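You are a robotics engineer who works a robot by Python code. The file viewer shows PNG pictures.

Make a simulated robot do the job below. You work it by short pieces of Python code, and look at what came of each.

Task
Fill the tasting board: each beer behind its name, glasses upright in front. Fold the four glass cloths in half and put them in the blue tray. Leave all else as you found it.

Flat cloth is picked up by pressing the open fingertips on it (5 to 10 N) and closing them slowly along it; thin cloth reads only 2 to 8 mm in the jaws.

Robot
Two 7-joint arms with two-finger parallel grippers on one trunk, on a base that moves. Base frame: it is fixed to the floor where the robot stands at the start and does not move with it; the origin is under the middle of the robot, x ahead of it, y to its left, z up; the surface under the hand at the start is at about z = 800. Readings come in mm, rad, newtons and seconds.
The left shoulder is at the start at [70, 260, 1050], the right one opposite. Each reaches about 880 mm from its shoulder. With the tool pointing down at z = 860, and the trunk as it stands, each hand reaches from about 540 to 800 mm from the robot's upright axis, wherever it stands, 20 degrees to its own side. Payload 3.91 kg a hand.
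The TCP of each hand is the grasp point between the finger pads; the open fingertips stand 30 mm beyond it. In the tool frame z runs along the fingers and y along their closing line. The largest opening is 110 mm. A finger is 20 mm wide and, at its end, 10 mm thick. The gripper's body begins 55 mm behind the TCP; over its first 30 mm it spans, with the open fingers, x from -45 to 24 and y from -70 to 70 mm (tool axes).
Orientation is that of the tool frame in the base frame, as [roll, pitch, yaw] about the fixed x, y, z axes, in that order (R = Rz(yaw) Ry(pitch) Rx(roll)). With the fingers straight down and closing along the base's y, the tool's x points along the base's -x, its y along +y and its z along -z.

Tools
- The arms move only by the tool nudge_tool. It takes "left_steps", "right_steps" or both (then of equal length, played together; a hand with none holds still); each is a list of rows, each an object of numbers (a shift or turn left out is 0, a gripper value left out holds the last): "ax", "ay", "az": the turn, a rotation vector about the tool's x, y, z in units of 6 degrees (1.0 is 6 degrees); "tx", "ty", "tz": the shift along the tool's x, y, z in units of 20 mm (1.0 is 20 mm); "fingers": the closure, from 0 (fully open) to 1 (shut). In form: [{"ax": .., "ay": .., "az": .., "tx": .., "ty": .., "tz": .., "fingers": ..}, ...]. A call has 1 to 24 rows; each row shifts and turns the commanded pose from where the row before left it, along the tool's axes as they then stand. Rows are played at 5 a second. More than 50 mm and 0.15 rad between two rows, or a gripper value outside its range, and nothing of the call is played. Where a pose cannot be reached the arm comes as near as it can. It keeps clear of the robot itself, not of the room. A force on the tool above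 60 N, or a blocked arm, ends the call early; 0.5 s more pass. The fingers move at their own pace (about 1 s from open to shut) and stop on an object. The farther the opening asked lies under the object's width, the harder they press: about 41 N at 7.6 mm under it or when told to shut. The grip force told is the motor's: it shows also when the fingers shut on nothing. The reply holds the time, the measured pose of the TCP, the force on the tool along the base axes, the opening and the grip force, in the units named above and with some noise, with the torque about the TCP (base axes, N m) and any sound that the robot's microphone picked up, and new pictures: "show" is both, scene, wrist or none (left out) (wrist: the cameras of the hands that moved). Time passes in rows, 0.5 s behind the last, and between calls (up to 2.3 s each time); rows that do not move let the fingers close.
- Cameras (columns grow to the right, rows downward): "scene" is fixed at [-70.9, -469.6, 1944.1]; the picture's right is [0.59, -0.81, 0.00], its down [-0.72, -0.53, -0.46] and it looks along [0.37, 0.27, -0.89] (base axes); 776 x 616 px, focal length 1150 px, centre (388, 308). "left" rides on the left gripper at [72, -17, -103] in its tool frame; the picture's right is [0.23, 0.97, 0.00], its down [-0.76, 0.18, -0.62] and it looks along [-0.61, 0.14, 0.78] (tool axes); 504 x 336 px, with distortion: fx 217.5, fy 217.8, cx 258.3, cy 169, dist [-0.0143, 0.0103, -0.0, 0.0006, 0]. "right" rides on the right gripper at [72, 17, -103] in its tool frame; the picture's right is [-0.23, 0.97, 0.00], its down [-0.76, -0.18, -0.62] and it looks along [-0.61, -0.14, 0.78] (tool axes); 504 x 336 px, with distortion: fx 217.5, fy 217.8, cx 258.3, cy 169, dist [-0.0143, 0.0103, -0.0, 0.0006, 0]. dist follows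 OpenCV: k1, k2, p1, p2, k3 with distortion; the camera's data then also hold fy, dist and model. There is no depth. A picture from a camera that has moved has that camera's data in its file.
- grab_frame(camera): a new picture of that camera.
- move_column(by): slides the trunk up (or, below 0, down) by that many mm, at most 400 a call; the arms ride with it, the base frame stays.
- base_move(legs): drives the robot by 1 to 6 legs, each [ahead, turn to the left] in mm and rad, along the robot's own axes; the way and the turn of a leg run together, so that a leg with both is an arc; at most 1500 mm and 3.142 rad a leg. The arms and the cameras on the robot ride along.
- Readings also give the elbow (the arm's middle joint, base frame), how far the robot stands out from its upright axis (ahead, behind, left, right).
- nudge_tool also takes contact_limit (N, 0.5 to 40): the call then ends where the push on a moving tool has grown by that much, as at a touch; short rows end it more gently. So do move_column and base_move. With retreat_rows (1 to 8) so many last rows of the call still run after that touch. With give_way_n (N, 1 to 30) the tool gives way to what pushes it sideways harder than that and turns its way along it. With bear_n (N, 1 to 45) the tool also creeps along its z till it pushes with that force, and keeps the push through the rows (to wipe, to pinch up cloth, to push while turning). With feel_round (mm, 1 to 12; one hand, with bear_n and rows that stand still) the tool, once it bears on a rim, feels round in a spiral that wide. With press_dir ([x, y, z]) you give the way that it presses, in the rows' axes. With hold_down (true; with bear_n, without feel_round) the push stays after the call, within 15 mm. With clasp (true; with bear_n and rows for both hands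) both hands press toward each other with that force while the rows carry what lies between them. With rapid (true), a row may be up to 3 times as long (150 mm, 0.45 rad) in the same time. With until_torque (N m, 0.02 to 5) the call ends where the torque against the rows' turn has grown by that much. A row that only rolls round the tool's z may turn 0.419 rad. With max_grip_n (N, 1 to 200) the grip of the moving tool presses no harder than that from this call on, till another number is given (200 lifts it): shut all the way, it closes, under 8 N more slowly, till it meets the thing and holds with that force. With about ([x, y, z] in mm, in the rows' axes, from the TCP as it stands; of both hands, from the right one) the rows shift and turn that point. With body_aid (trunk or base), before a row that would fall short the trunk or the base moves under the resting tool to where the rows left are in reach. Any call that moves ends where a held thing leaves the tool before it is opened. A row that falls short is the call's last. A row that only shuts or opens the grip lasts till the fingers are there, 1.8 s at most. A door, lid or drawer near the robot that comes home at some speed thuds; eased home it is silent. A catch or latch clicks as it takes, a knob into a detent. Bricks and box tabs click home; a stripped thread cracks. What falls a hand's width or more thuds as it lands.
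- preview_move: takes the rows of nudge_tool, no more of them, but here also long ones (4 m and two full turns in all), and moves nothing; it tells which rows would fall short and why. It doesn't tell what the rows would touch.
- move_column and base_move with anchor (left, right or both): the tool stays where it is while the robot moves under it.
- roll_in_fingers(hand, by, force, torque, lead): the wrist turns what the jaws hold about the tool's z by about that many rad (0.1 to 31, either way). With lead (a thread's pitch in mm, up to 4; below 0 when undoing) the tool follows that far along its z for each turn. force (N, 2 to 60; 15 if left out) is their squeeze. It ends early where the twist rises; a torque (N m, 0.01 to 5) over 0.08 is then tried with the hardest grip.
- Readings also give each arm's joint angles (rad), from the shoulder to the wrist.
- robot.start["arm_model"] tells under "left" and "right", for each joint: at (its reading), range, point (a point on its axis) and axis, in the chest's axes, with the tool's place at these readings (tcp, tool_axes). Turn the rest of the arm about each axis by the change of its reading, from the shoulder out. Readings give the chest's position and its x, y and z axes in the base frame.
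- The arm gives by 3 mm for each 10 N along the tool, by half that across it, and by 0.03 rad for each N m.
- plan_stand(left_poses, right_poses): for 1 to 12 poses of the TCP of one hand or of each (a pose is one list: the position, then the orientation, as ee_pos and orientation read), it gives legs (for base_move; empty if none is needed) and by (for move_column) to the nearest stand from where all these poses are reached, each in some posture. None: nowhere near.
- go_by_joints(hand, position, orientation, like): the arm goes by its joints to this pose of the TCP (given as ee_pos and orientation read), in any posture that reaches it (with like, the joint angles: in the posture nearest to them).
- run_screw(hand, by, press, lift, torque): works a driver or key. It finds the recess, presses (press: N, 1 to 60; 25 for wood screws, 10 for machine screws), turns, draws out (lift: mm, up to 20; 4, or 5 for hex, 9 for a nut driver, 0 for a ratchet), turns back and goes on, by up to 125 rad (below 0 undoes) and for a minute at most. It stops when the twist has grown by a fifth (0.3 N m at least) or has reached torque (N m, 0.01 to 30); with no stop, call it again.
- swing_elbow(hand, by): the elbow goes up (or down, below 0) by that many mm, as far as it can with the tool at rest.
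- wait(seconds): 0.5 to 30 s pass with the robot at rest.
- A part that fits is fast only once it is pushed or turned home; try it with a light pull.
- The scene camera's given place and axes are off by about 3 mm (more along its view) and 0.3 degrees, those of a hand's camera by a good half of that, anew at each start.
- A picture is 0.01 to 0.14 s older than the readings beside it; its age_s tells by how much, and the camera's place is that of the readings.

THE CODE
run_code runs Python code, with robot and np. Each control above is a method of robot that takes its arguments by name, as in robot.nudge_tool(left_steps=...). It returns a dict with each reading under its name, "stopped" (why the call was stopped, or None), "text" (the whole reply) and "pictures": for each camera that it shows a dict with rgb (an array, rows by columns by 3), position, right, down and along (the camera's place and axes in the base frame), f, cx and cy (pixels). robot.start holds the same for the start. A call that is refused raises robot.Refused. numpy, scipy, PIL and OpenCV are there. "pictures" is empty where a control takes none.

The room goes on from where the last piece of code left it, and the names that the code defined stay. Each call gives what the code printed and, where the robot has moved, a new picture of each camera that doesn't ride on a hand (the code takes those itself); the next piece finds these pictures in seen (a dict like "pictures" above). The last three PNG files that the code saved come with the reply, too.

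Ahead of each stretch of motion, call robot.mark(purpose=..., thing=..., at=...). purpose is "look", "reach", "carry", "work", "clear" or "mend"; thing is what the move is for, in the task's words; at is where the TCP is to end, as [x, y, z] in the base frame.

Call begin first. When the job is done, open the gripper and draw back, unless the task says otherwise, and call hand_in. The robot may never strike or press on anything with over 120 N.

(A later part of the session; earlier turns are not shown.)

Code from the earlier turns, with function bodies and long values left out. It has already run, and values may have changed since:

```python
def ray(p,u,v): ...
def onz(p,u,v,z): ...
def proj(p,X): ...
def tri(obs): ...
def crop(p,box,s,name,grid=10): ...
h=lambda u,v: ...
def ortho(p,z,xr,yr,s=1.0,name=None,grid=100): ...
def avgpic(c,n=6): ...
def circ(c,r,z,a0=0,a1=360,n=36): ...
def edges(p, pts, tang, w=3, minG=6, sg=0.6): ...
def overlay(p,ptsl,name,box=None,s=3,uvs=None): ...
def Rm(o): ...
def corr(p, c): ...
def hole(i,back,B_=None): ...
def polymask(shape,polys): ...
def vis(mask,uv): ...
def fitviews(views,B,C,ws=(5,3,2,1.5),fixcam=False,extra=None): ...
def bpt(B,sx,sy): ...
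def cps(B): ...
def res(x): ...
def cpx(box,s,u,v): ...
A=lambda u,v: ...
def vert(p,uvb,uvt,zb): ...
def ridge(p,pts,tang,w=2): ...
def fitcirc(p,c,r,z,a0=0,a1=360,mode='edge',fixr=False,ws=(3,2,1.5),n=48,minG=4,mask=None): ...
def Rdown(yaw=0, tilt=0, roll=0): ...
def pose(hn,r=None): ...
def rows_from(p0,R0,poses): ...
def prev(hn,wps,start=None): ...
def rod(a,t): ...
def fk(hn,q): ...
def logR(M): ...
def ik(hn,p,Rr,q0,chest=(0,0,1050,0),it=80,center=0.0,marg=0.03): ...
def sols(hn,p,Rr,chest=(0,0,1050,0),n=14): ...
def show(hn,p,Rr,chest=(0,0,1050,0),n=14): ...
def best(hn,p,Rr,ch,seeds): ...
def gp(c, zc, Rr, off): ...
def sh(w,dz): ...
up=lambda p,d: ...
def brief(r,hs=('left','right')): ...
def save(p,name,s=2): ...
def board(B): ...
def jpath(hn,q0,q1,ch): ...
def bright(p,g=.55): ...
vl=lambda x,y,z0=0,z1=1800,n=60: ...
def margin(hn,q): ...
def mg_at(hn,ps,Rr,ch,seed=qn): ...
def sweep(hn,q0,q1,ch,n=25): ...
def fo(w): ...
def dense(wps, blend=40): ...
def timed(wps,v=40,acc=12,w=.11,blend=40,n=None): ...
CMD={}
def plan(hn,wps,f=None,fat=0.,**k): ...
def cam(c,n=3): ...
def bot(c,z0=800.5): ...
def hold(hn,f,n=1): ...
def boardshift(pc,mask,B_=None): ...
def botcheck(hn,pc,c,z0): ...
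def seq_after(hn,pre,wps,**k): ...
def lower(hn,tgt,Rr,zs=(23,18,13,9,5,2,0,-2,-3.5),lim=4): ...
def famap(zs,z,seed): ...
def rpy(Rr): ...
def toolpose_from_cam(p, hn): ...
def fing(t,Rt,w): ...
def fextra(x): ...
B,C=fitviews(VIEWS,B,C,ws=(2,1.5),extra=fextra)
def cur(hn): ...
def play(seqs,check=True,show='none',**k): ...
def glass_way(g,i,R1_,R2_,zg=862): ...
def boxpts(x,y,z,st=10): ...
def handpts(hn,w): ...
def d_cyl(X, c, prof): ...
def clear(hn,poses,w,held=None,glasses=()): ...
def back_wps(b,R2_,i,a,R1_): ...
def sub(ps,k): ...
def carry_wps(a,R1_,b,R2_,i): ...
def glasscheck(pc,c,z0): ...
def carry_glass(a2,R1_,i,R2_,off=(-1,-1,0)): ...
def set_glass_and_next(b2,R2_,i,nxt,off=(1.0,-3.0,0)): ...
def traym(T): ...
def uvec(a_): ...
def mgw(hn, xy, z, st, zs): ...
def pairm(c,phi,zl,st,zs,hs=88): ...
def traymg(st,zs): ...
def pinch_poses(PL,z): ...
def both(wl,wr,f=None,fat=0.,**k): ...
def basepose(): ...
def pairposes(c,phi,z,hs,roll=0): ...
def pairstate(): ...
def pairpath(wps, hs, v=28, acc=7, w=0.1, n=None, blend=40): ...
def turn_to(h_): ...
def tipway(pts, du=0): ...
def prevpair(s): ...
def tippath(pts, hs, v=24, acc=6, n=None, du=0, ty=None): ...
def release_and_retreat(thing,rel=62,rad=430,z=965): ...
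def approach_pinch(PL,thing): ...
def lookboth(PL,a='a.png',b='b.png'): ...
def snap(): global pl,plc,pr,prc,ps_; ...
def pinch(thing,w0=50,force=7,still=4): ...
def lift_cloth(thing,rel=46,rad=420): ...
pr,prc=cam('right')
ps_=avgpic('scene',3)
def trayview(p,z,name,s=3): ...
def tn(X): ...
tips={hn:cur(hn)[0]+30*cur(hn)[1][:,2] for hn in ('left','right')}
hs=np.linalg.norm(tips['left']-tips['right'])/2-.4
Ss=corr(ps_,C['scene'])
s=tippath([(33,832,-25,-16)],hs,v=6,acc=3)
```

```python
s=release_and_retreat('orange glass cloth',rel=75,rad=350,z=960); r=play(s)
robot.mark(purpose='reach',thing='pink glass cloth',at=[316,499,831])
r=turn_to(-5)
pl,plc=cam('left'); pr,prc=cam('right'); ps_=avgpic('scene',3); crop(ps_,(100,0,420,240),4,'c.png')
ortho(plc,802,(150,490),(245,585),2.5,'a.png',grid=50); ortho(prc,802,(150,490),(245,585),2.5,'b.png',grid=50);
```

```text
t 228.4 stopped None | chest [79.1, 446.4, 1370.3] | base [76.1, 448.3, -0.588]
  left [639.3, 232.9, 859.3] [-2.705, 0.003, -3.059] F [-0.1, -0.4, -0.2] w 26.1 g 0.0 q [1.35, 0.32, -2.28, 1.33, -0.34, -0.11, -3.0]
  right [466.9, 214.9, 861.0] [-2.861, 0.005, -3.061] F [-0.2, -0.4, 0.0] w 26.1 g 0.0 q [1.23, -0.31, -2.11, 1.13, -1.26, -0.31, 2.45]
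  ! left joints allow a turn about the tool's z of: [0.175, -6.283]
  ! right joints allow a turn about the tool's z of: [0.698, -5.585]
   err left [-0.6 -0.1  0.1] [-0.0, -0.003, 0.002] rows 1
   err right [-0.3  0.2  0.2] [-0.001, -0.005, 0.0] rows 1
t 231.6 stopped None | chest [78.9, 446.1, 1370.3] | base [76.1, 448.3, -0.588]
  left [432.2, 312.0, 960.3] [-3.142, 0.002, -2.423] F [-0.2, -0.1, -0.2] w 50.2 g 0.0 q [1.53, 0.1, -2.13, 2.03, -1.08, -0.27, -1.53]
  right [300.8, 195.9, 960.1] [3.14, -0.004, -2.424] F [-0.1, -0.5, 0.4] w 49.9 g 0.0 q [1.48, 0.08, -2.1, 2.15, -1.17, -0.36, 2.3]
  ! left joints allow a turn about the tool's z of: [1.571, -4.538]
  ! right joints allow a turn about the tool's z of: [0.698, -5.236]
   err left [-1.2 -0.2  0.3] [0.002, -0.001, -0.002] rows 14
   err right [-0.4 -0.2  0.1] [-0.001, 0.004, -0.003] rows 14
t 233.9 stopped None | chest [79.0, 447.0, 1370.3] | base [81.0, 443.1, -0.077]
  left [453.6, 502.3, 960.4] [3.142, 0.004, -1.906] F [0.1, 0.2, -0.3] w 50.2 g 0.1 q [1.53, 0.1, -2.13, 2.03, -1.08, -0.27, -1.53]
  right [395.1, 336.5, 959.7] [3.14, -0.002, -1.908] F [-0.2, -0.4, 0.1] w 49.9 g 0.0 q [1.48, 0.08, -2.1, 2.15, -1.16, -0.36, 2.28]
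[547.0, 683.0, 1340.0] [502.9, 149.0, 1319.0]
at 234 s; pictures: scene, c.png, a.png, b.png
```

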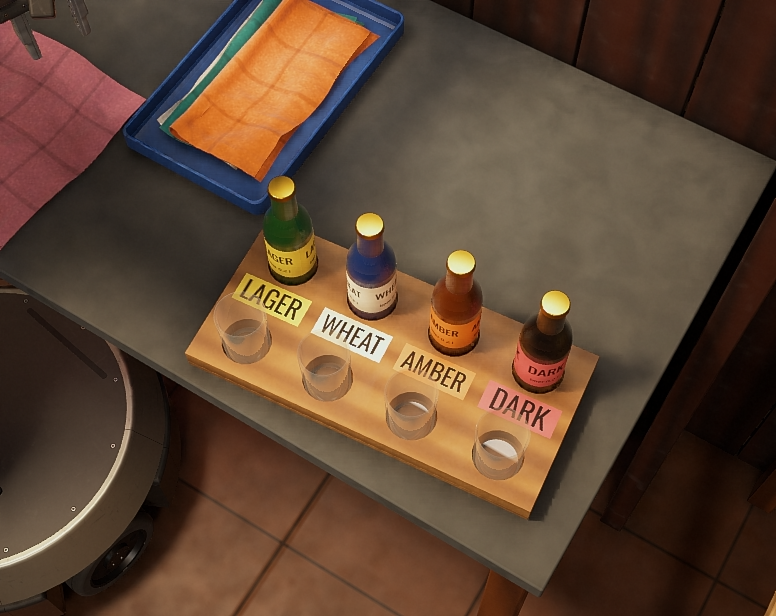

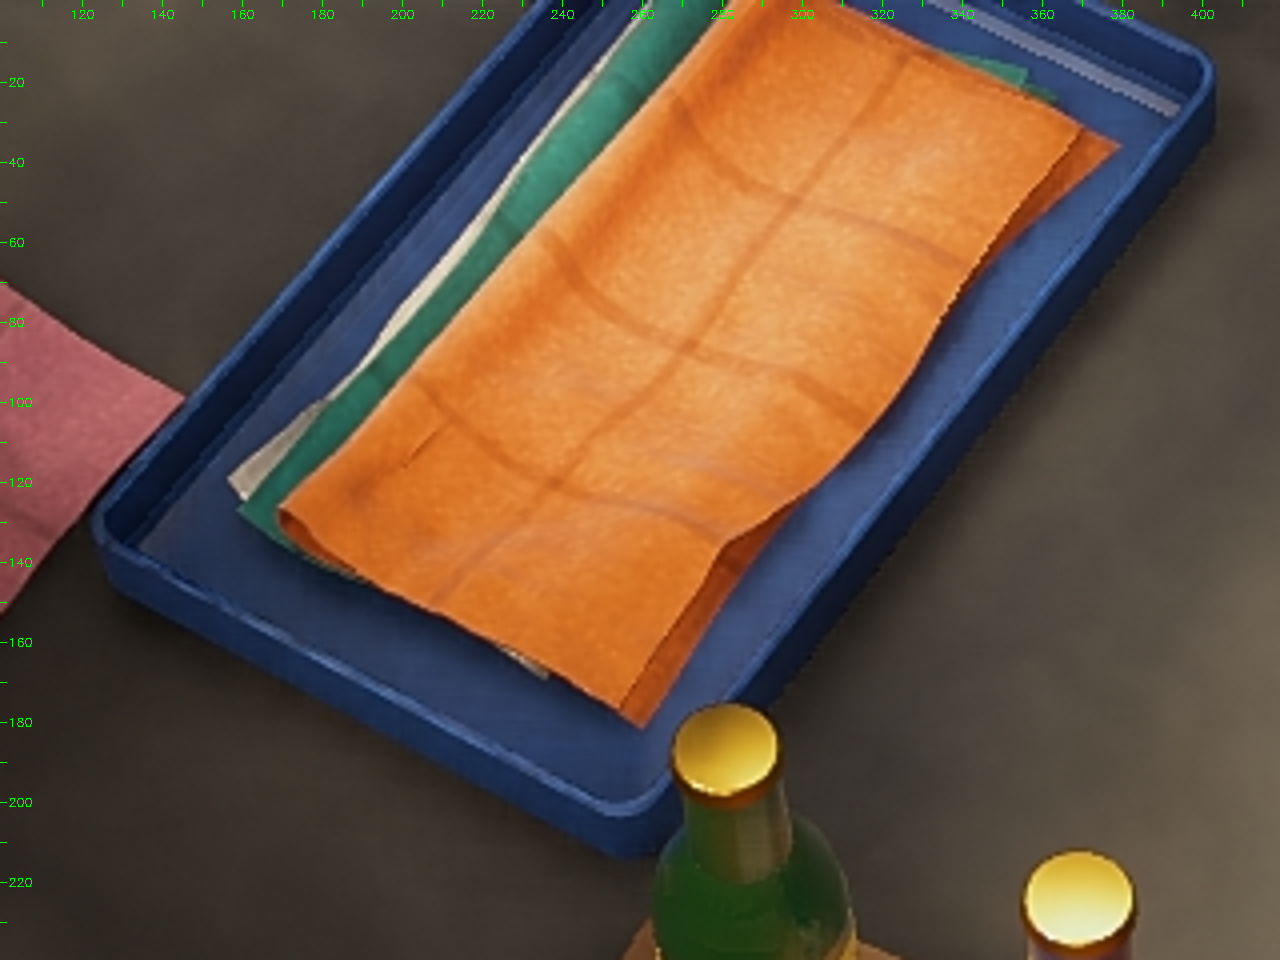

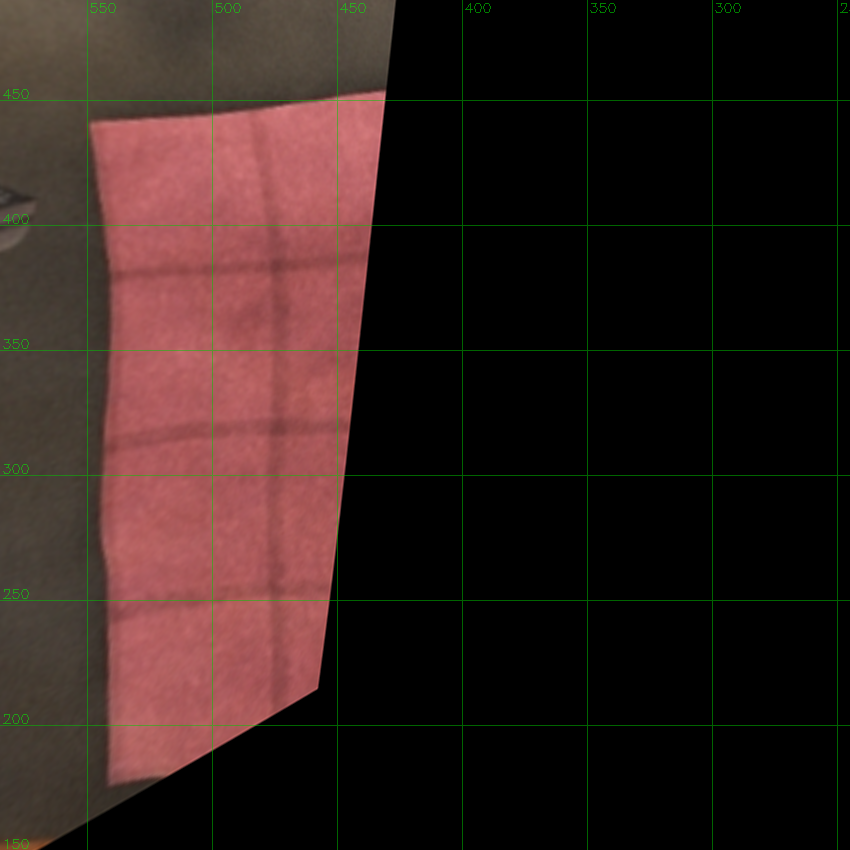

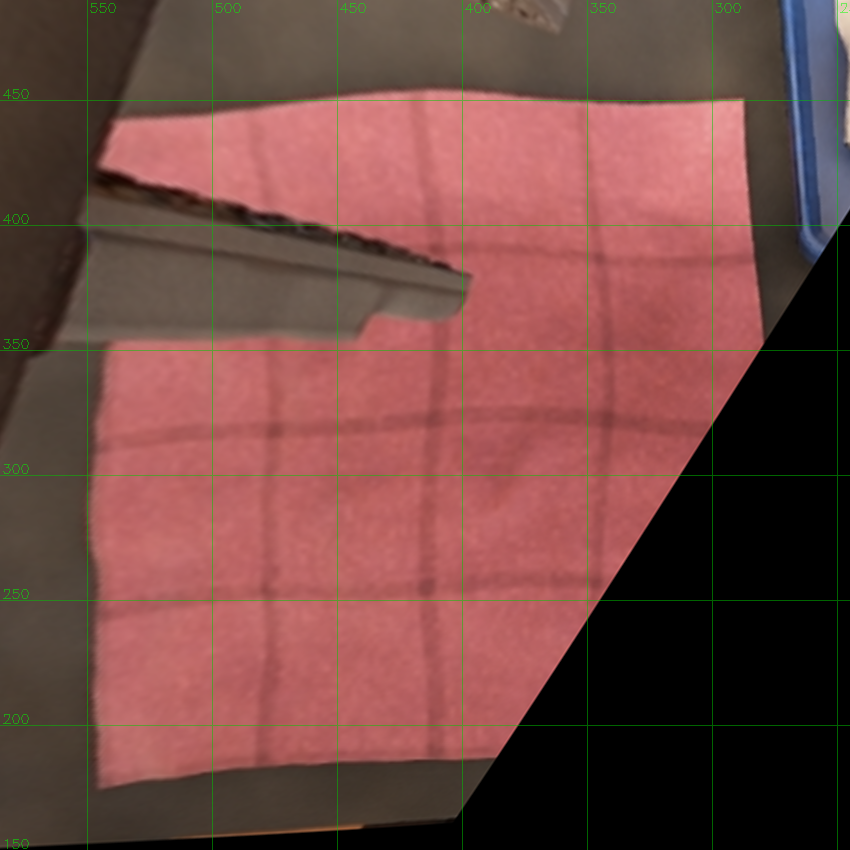

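```python
def pinch(thing,w0=50,force=8,still=5):
    ws=[w0]*still+list(np.linspace(w0,0,11)[1:])+[0]*2
    rows=[{'fingers':float(fo(w))} for w in ws]
    robot.mark(purpose='work',thing=thing,at=up(cur('left')[0],-7).tolist())
    r=robot.nudge_tool(left_steps=rows,right_steps=rows,bear_n=force); brief(r)
    for hn in ('left','right'):
        c=CMD[hn]; CMD[hn]=(np.array([c[0][0],c[0][1],r[hn+'_ee_pos'][2]]),c[1])
    return r
PL={'left':np.array([316.,499.]),'right':np.array([320.5,323.])}
r=approach_pinch(PL,'pink glass cloth')
if not r['stopped']:
    r=pinch('pink glass cloth'); lookboth(PL)
```

```text
t 236.5 stopped None | chest [78.9, 445.9, 1370.4] | base [81.0, 443.1, -0.077]
  left [316.0, 498.4, 837.2] [-3.14, 0.002, -1.543] F [0.2, -0.1, -0.2] w 50.2 g 0.1 q [1.11, -0.03, -2.25, 1.97, -1.13, -0.67, -1.02]
  right [321.0, 322.1, 837.5] [3.138, -0.002, -1.541] F [-0.2, -0.7, 0.2] w 49.9 g 0.1 q [1.12, 0.1, -2.23, 2.0, -1.1, -0.68, 1.78]
  ! left joints allow a turn about the tool's z of: [2.094, -4.014]
  ! right joints allow a turn about the tool's z of: [1.222, -4.887]
   err left [ 0.  -0.6 -0.3] [0.002, -0.002, 0.002] rows 11
   err right [ 0.5 -0.9  0. ] [-0.002, 0.004, 0.004] rows 11
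[494.0, 637.0, 1185.0] [459.0, 144.0, 1189.0]
t 242.3 stopped None | chest [78.8, 446.4, 1370.4] | base [81.0, 443.1, -0.077]
  left [317.6, 497.9, 831.4] [-3.138, 0.0, -1.543] F [3.0, 0.8, 8.8] w 2.0 g 41.3 q [1.1, -0.03, -2.25, 1.95, -1.12, -0.68, -1.05]
  right [321.3, 323.5, 830.9] [-3.14, 0.007, -1.545] F [0.6, 0.1, 8.9] w 2.0 g 40.7 q [1.1, 0.11, -2.22, 1.98, -1.08, -0.7, 1.74]
  ! left joints allow a turn about the tool's z of: [2.094, -4.189]
  ! right joints allow a turn about the tool's z of: [1.396, -4.887]
at 242 s; pictures: scene, a.png, b.png
```

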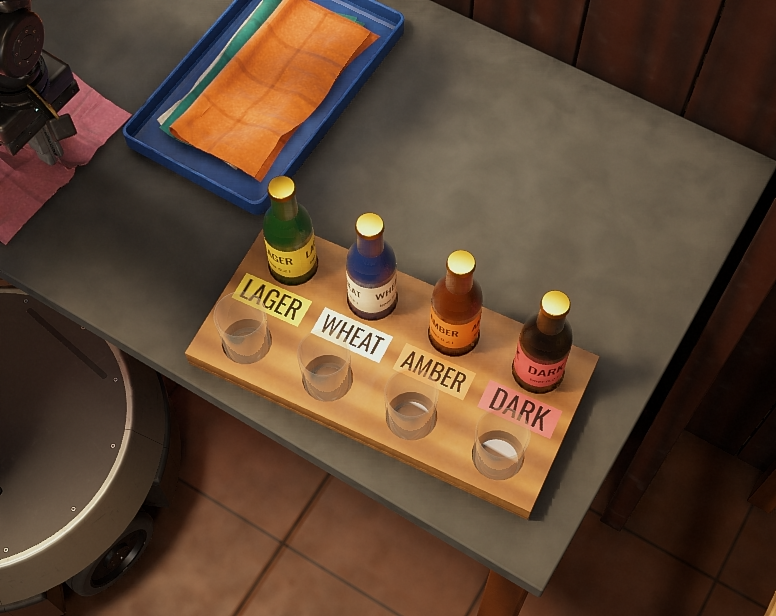

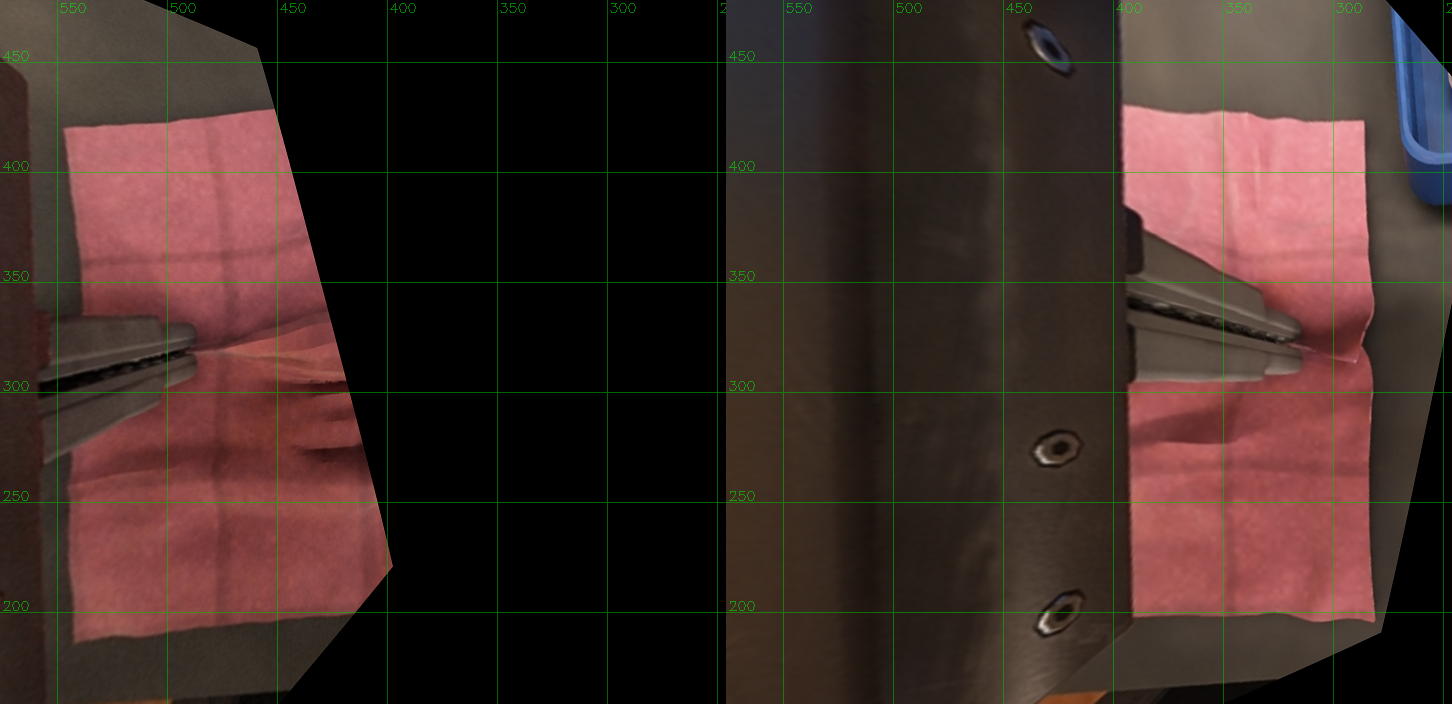

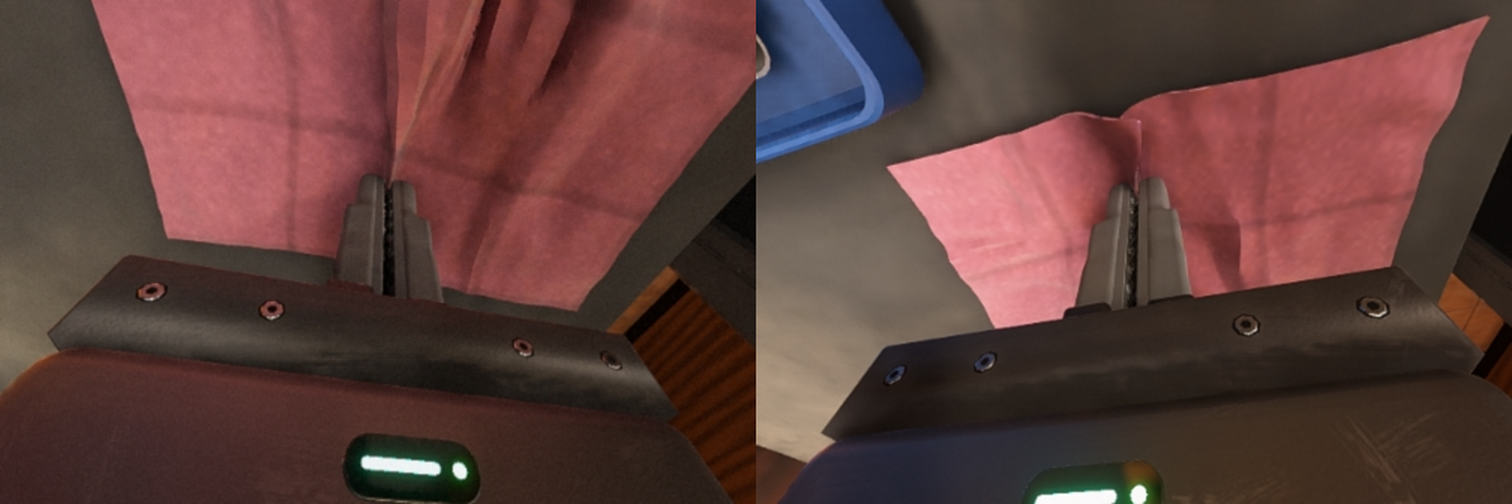

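```python
def lift_cloth(thing,rel=46,rad=420,out=0):
    c,phi,z,hs=pairstate(); bp,hd=basepose(); cc=bp+rad*uvec(hd)
    s=pairpath([(c+out*uvec(hd),phi,z+125,0,50),(cc,hd+rel,1006,0)],hs-0.9,v=24,acc=5)
    for hn in s: s[hn]=[(x[0],x[1],1.0) for x in s[hn]]
    robot.mark(purpose='work',thing=thing,at=s['left'][-1][0].tolist())
    r=play(s); CMD.clear(); print(r['left_elbow'],r['right_elbow'])
    return r
r=lift_cloth('pink glass cloth',rel=50,rad=470,out=25)
if r['left_grip_force']>15 and r['right_grip_force']>15:
    robot.mark(purpose='carry',thing='pink glass cloth',at=[639,240,865])
    r=turn_to(-34.5)
    pl,plc=cam('left'); pr,prc=cam('right'); crop(prc,(200,20,310,140),7,'a.png')
    ps_=avgpic('scene',3); crop(ps_,(60,0,380,240),4,'b.png'); save(pl,'c.png')
```

```text
t 246.4 stopped None | chest [79.1, 446.3, 1371.0] | base [81.0, 443.1, -0.077]
  left [610.7, 468.9, 1003.2] [-3.138, -0.002, -2.346] F [-0.6, -0.4, -0.5] w 2.0 g 40.8 q [1.64, 0.07, -2.1, 1.49, -1.05, 0.11, -2.4]
  right [488.7, 344.8, 1003.8] [-3.14, 0.002, -2.342] F [0.8, 0.5, 0.3] w 2.0 g 41.1 q [1.53, 0.15, -1.91, 1.92, -1.26, -0.15, 2.45]
  ! left joints allow a turn about the tool's z of: [0.873, -5.585]
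  ! right joints allow a turn about the tool's z of: [0.524, -5.585]
   err left [ 0.1 -0.3 -2.8] [-0.004, -0.001, -0.0] rows 18
   err right [ 0.1  0.1 -2.2] [0.0, -0.003, 0.004] rows 18
[547.0, 668.0, 1381.0] [503.0, 125.0, 1346.0]
t 248.4 stopped None | chest [80.1, 447.3, 1371.0] | base [75.7, 447.2, -0.597]
  left [552.6, 204.0, 1002.7] [-3.138, -0.004, -2.862] F [-0.6, 0.0, -0.2] w 2.0 g 40.9 q [1.64, 0.07, -2.1, 1.49, -1.05, 0.1, -2.4]
  right [385.7, 155.8, 1003.4] [-3.14, 0.0, -2.868] F [0.7, -0.3, 0.1] w 2.0 g 40.9 q [1.53, 0.15, -1.91, 1.92, -1.26, -0.16, 2.45]
[596.0, 408.0, 1381.0] [288.0, -43.0, 1346.0]
at 249 s; pictures: scene, a.png, b.png, c.png
```

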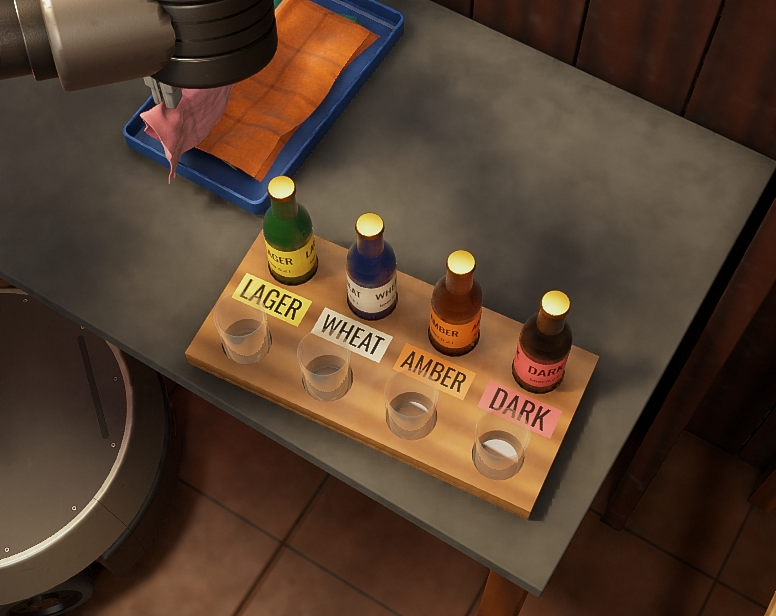

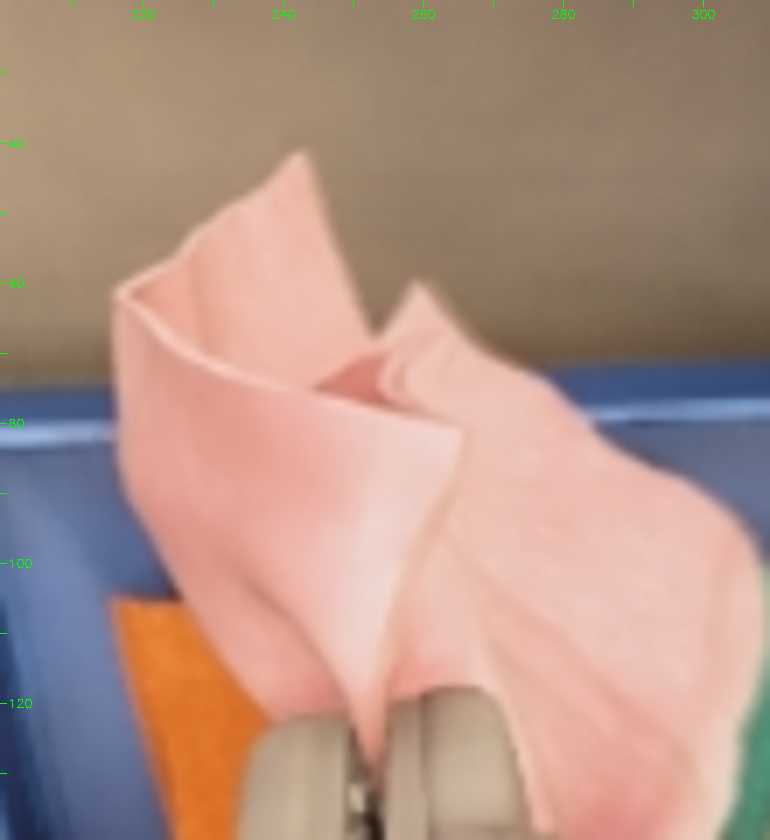

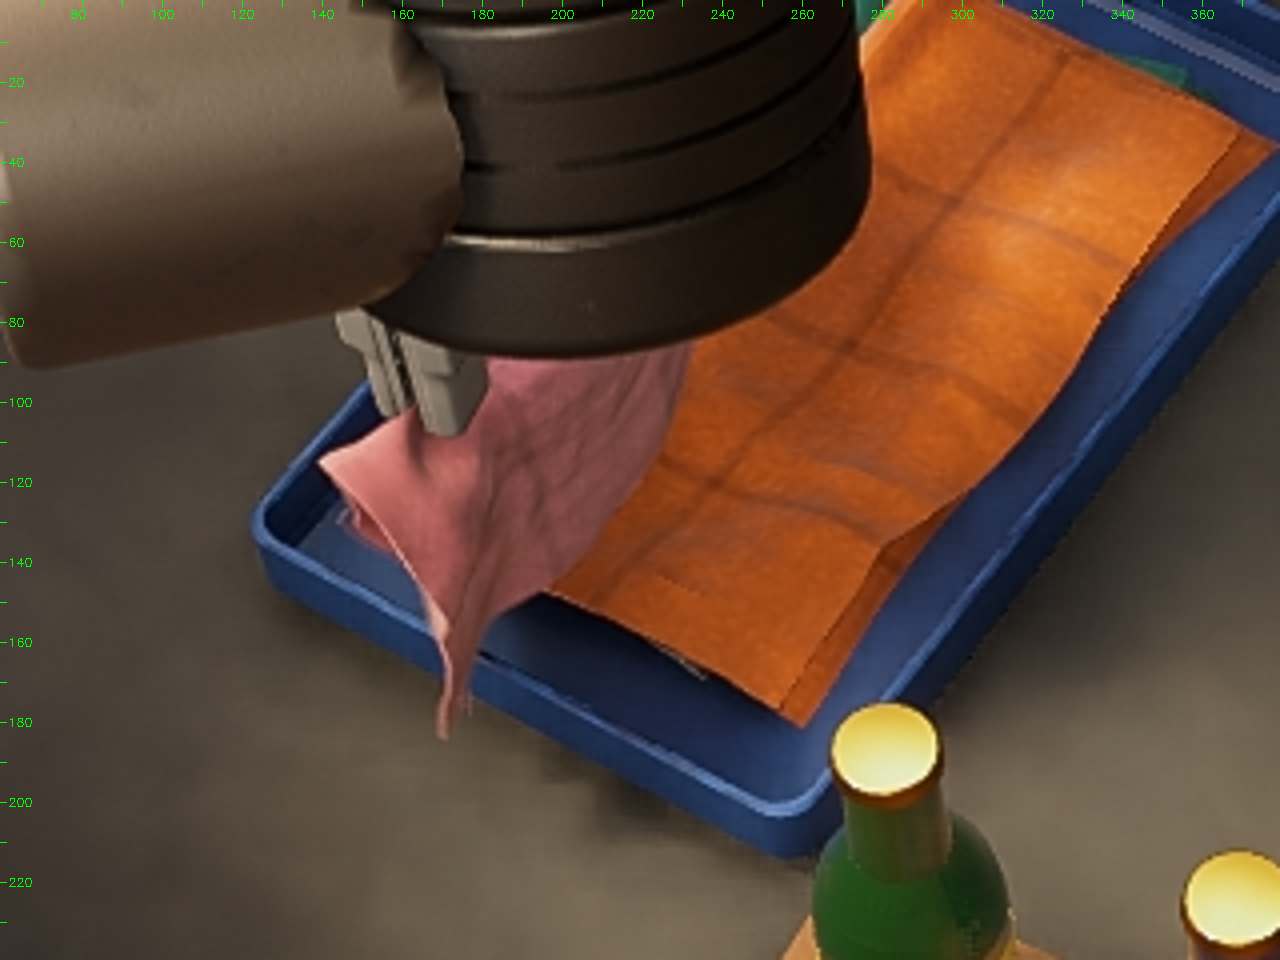

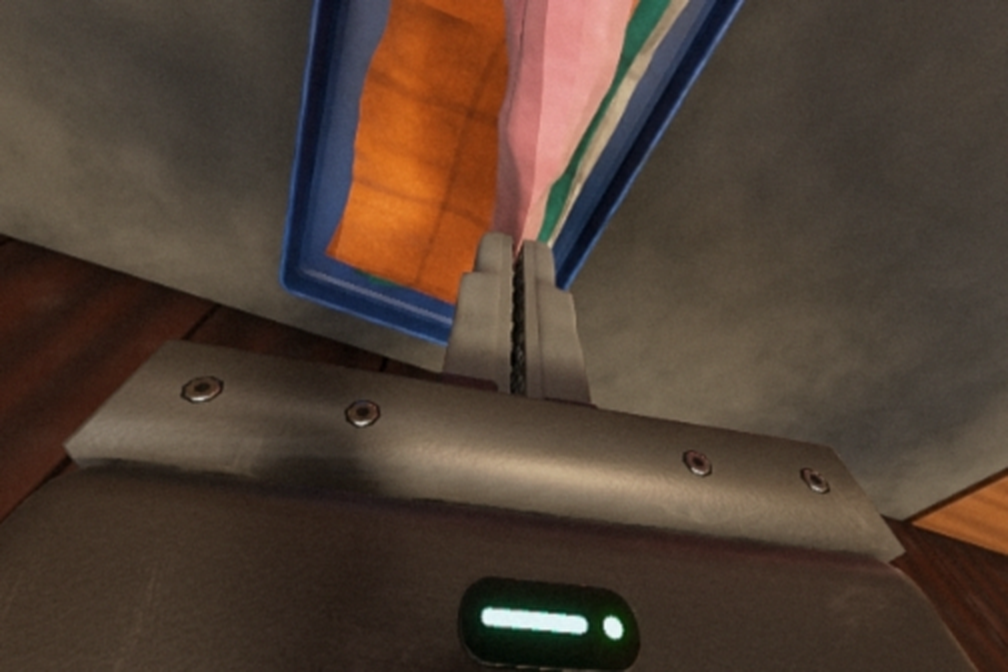

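```python
snap()
print(pairstate())
```

```text
(array([469.1, 179.9]), np.float64(16.108489321614652), np.float64(1003.05), np.float64(86.86030451247568))
at 250 s; pictures: a.png, b.png
```

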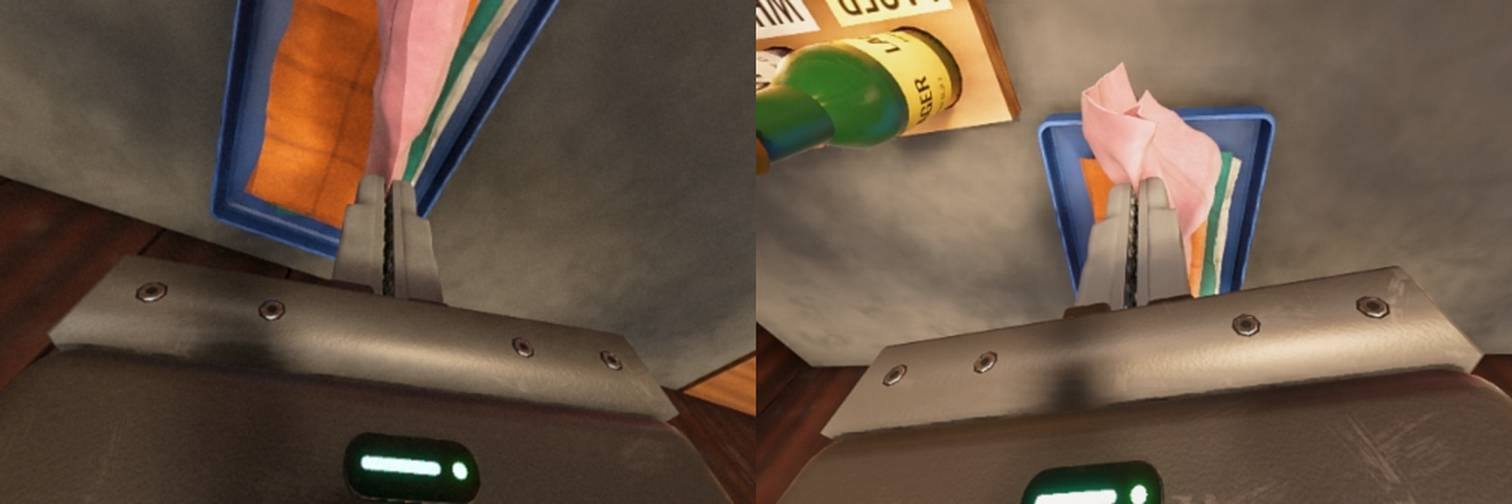

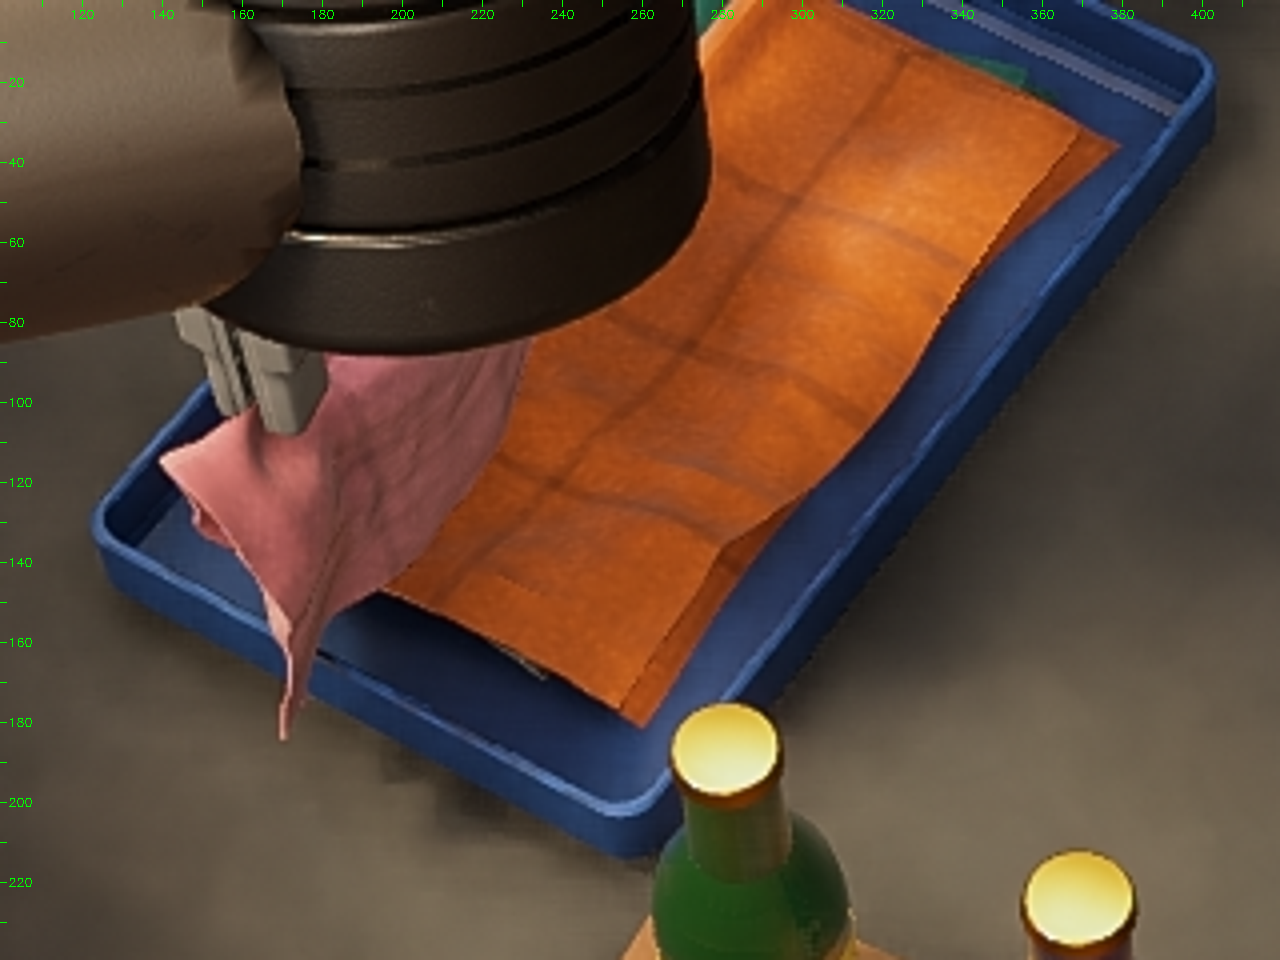

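```python
psc=corr(ps_,C['scene'])
for a,b in (((444,738),(303,151)),((469,712),(419,282)),((444,738),(419,282)),((469,712),(303,151))):
    X,e=tri([(psc,*cpx((60,0),4,*a)),(prc,*cpx((200,20),7,*b))]); print(a,b,X.round(1),e,tn(X).round(1))
for hn in ('left','right'):
    p,R_=pose(hn); print(hn,tn(p+30*R_[:,2]).round(1))
crop(pr,(200,20,360,200),6,'a.png'); crop(pl,(200,0,360,140),7,'b.png'); crop(ps_,(120,70,260,200),7,'c.png')
```

```text
(444, 738) (303, 151) [346.3 140.3 876.6] [0.4, 0.4] [-213.3  -23.2  876.6]
(469, 712) (419, 282) [367.9 156.6 848.3] [0.7, 0.7] [-190.4   -8.7  848.3]
(444, 738) (419, 282) [363.9 158.2 843.8] [4.3, 4.3] [-194.3   -6.8  843.8]
(469, 712) (303, 151) [350.  138.8 881.8] [5.2, 5.2] [-209.7  -25.   881.8]
left [ -2.6  23.6 972.7]
right [-172.7  -10.9  973.4]
at 250 s; pictures: a.png, b.png, c.png
```

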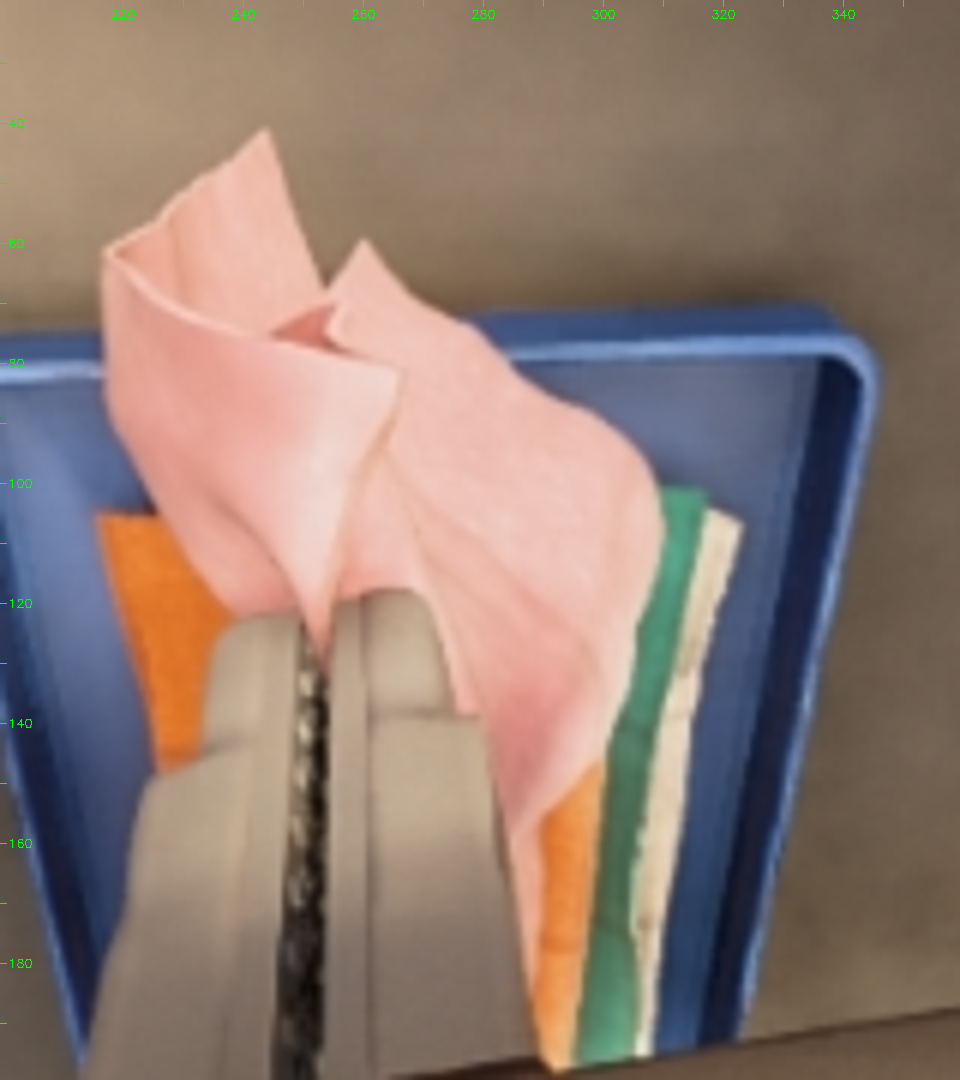

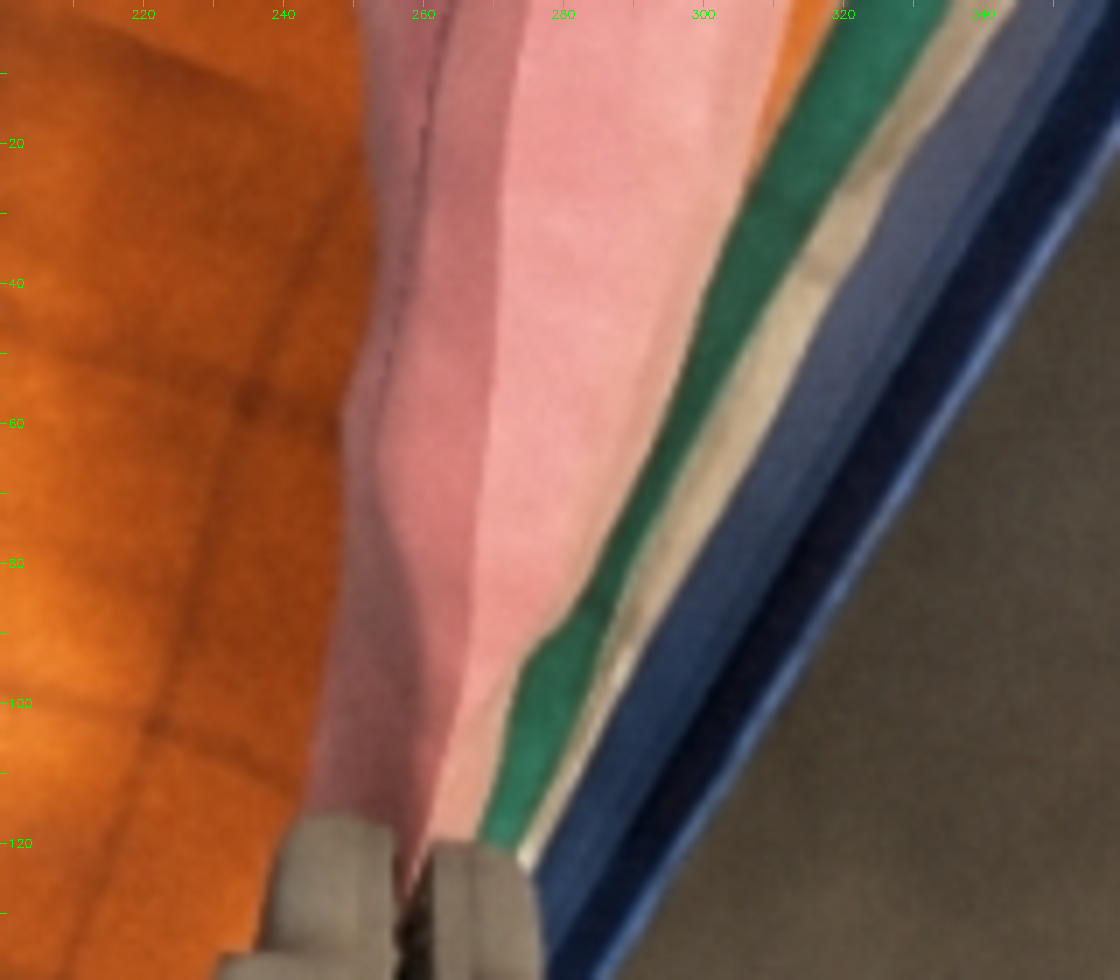

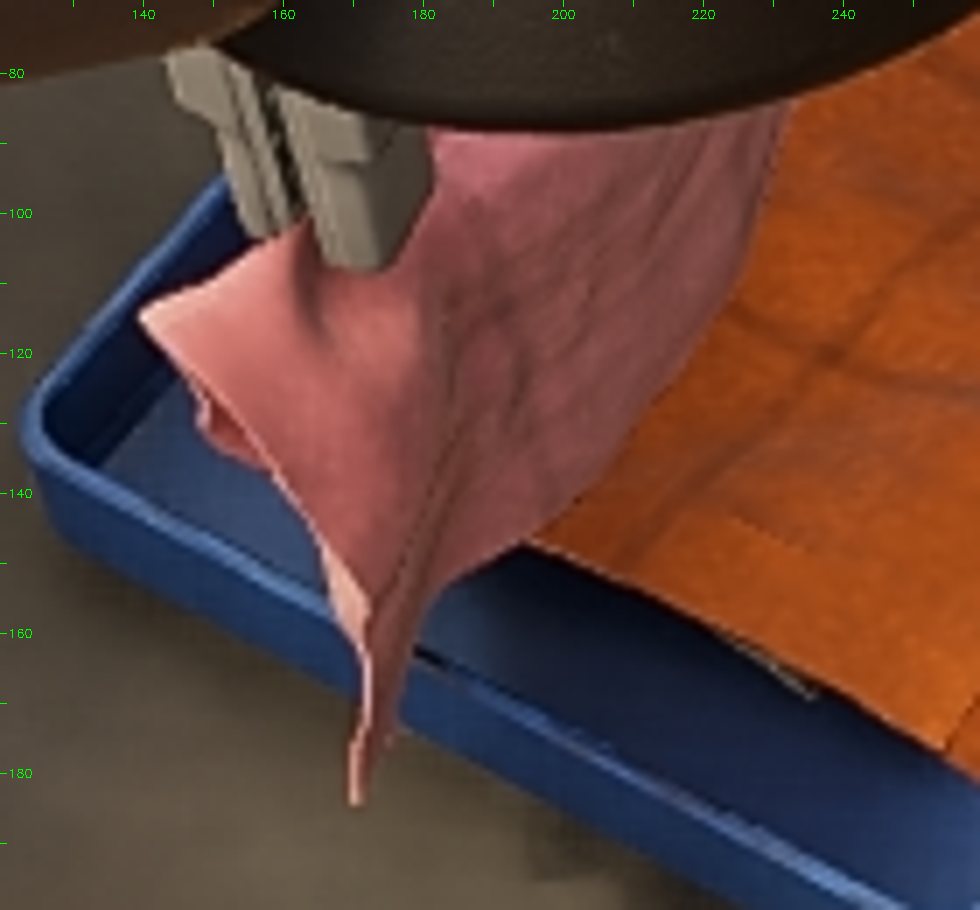

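```python
c,phi,z,hs=pairstate()
s=tippath([(-110,968,-20,-10,30),(-117,934,-21,-11,18),(-22,929,-22,-12)],hs-.3)
print(len(s['left']), prevpair(s) if 0 else '')
robot.mark(purpose='carry',thing='pink glass cloth',at=s['left'][-1][0].tolist())
play(s); snap()
for hn in ('left','right'):
    p,R_=pose(hn); print(hn,tn(p+30*R_[:,2]).round(1))
```

```text
15 
t 253.5 stopped None | chest [79.0, 445.7, 1370.1] | base [75.7, 447.2, -0.597]
  left [643.2, 175.8, 956.9] [-2.758, 0.005, -3.063] F [-0.8, -0.4, -0.4] w 2.0 g 40.6 q [1.52, 0.25, -2.17, 1.36, -0.59, -0.03, -2.88]
  right [471.3, 157.6, 958.9] [-2.93, 0.0, -3.058] F [0.9, -0.3, -0.2] w 2.0 g 40.6 q [1.49, -0.13, -2.04, 1.44, -1.28, -0.16, 2.5]
  ! left joints allow a turn about the tool's z of: [0.349, -6.283]
  ! right joints allow a turn about the tool's z of: [0.524, -5.76]
   err left [-0.9 -0.9  0.1] [0.001, -0.005, -0.002] rows 15
   err right [-0.7 -0.2  0.6] [-0.002, -0.0, 0.003] rows 15
left [ 85.7 -22.8 929.1]
right [-87.2 -22.3 929.6]
at 254 s; pictures: scene, a.png, b.png
```

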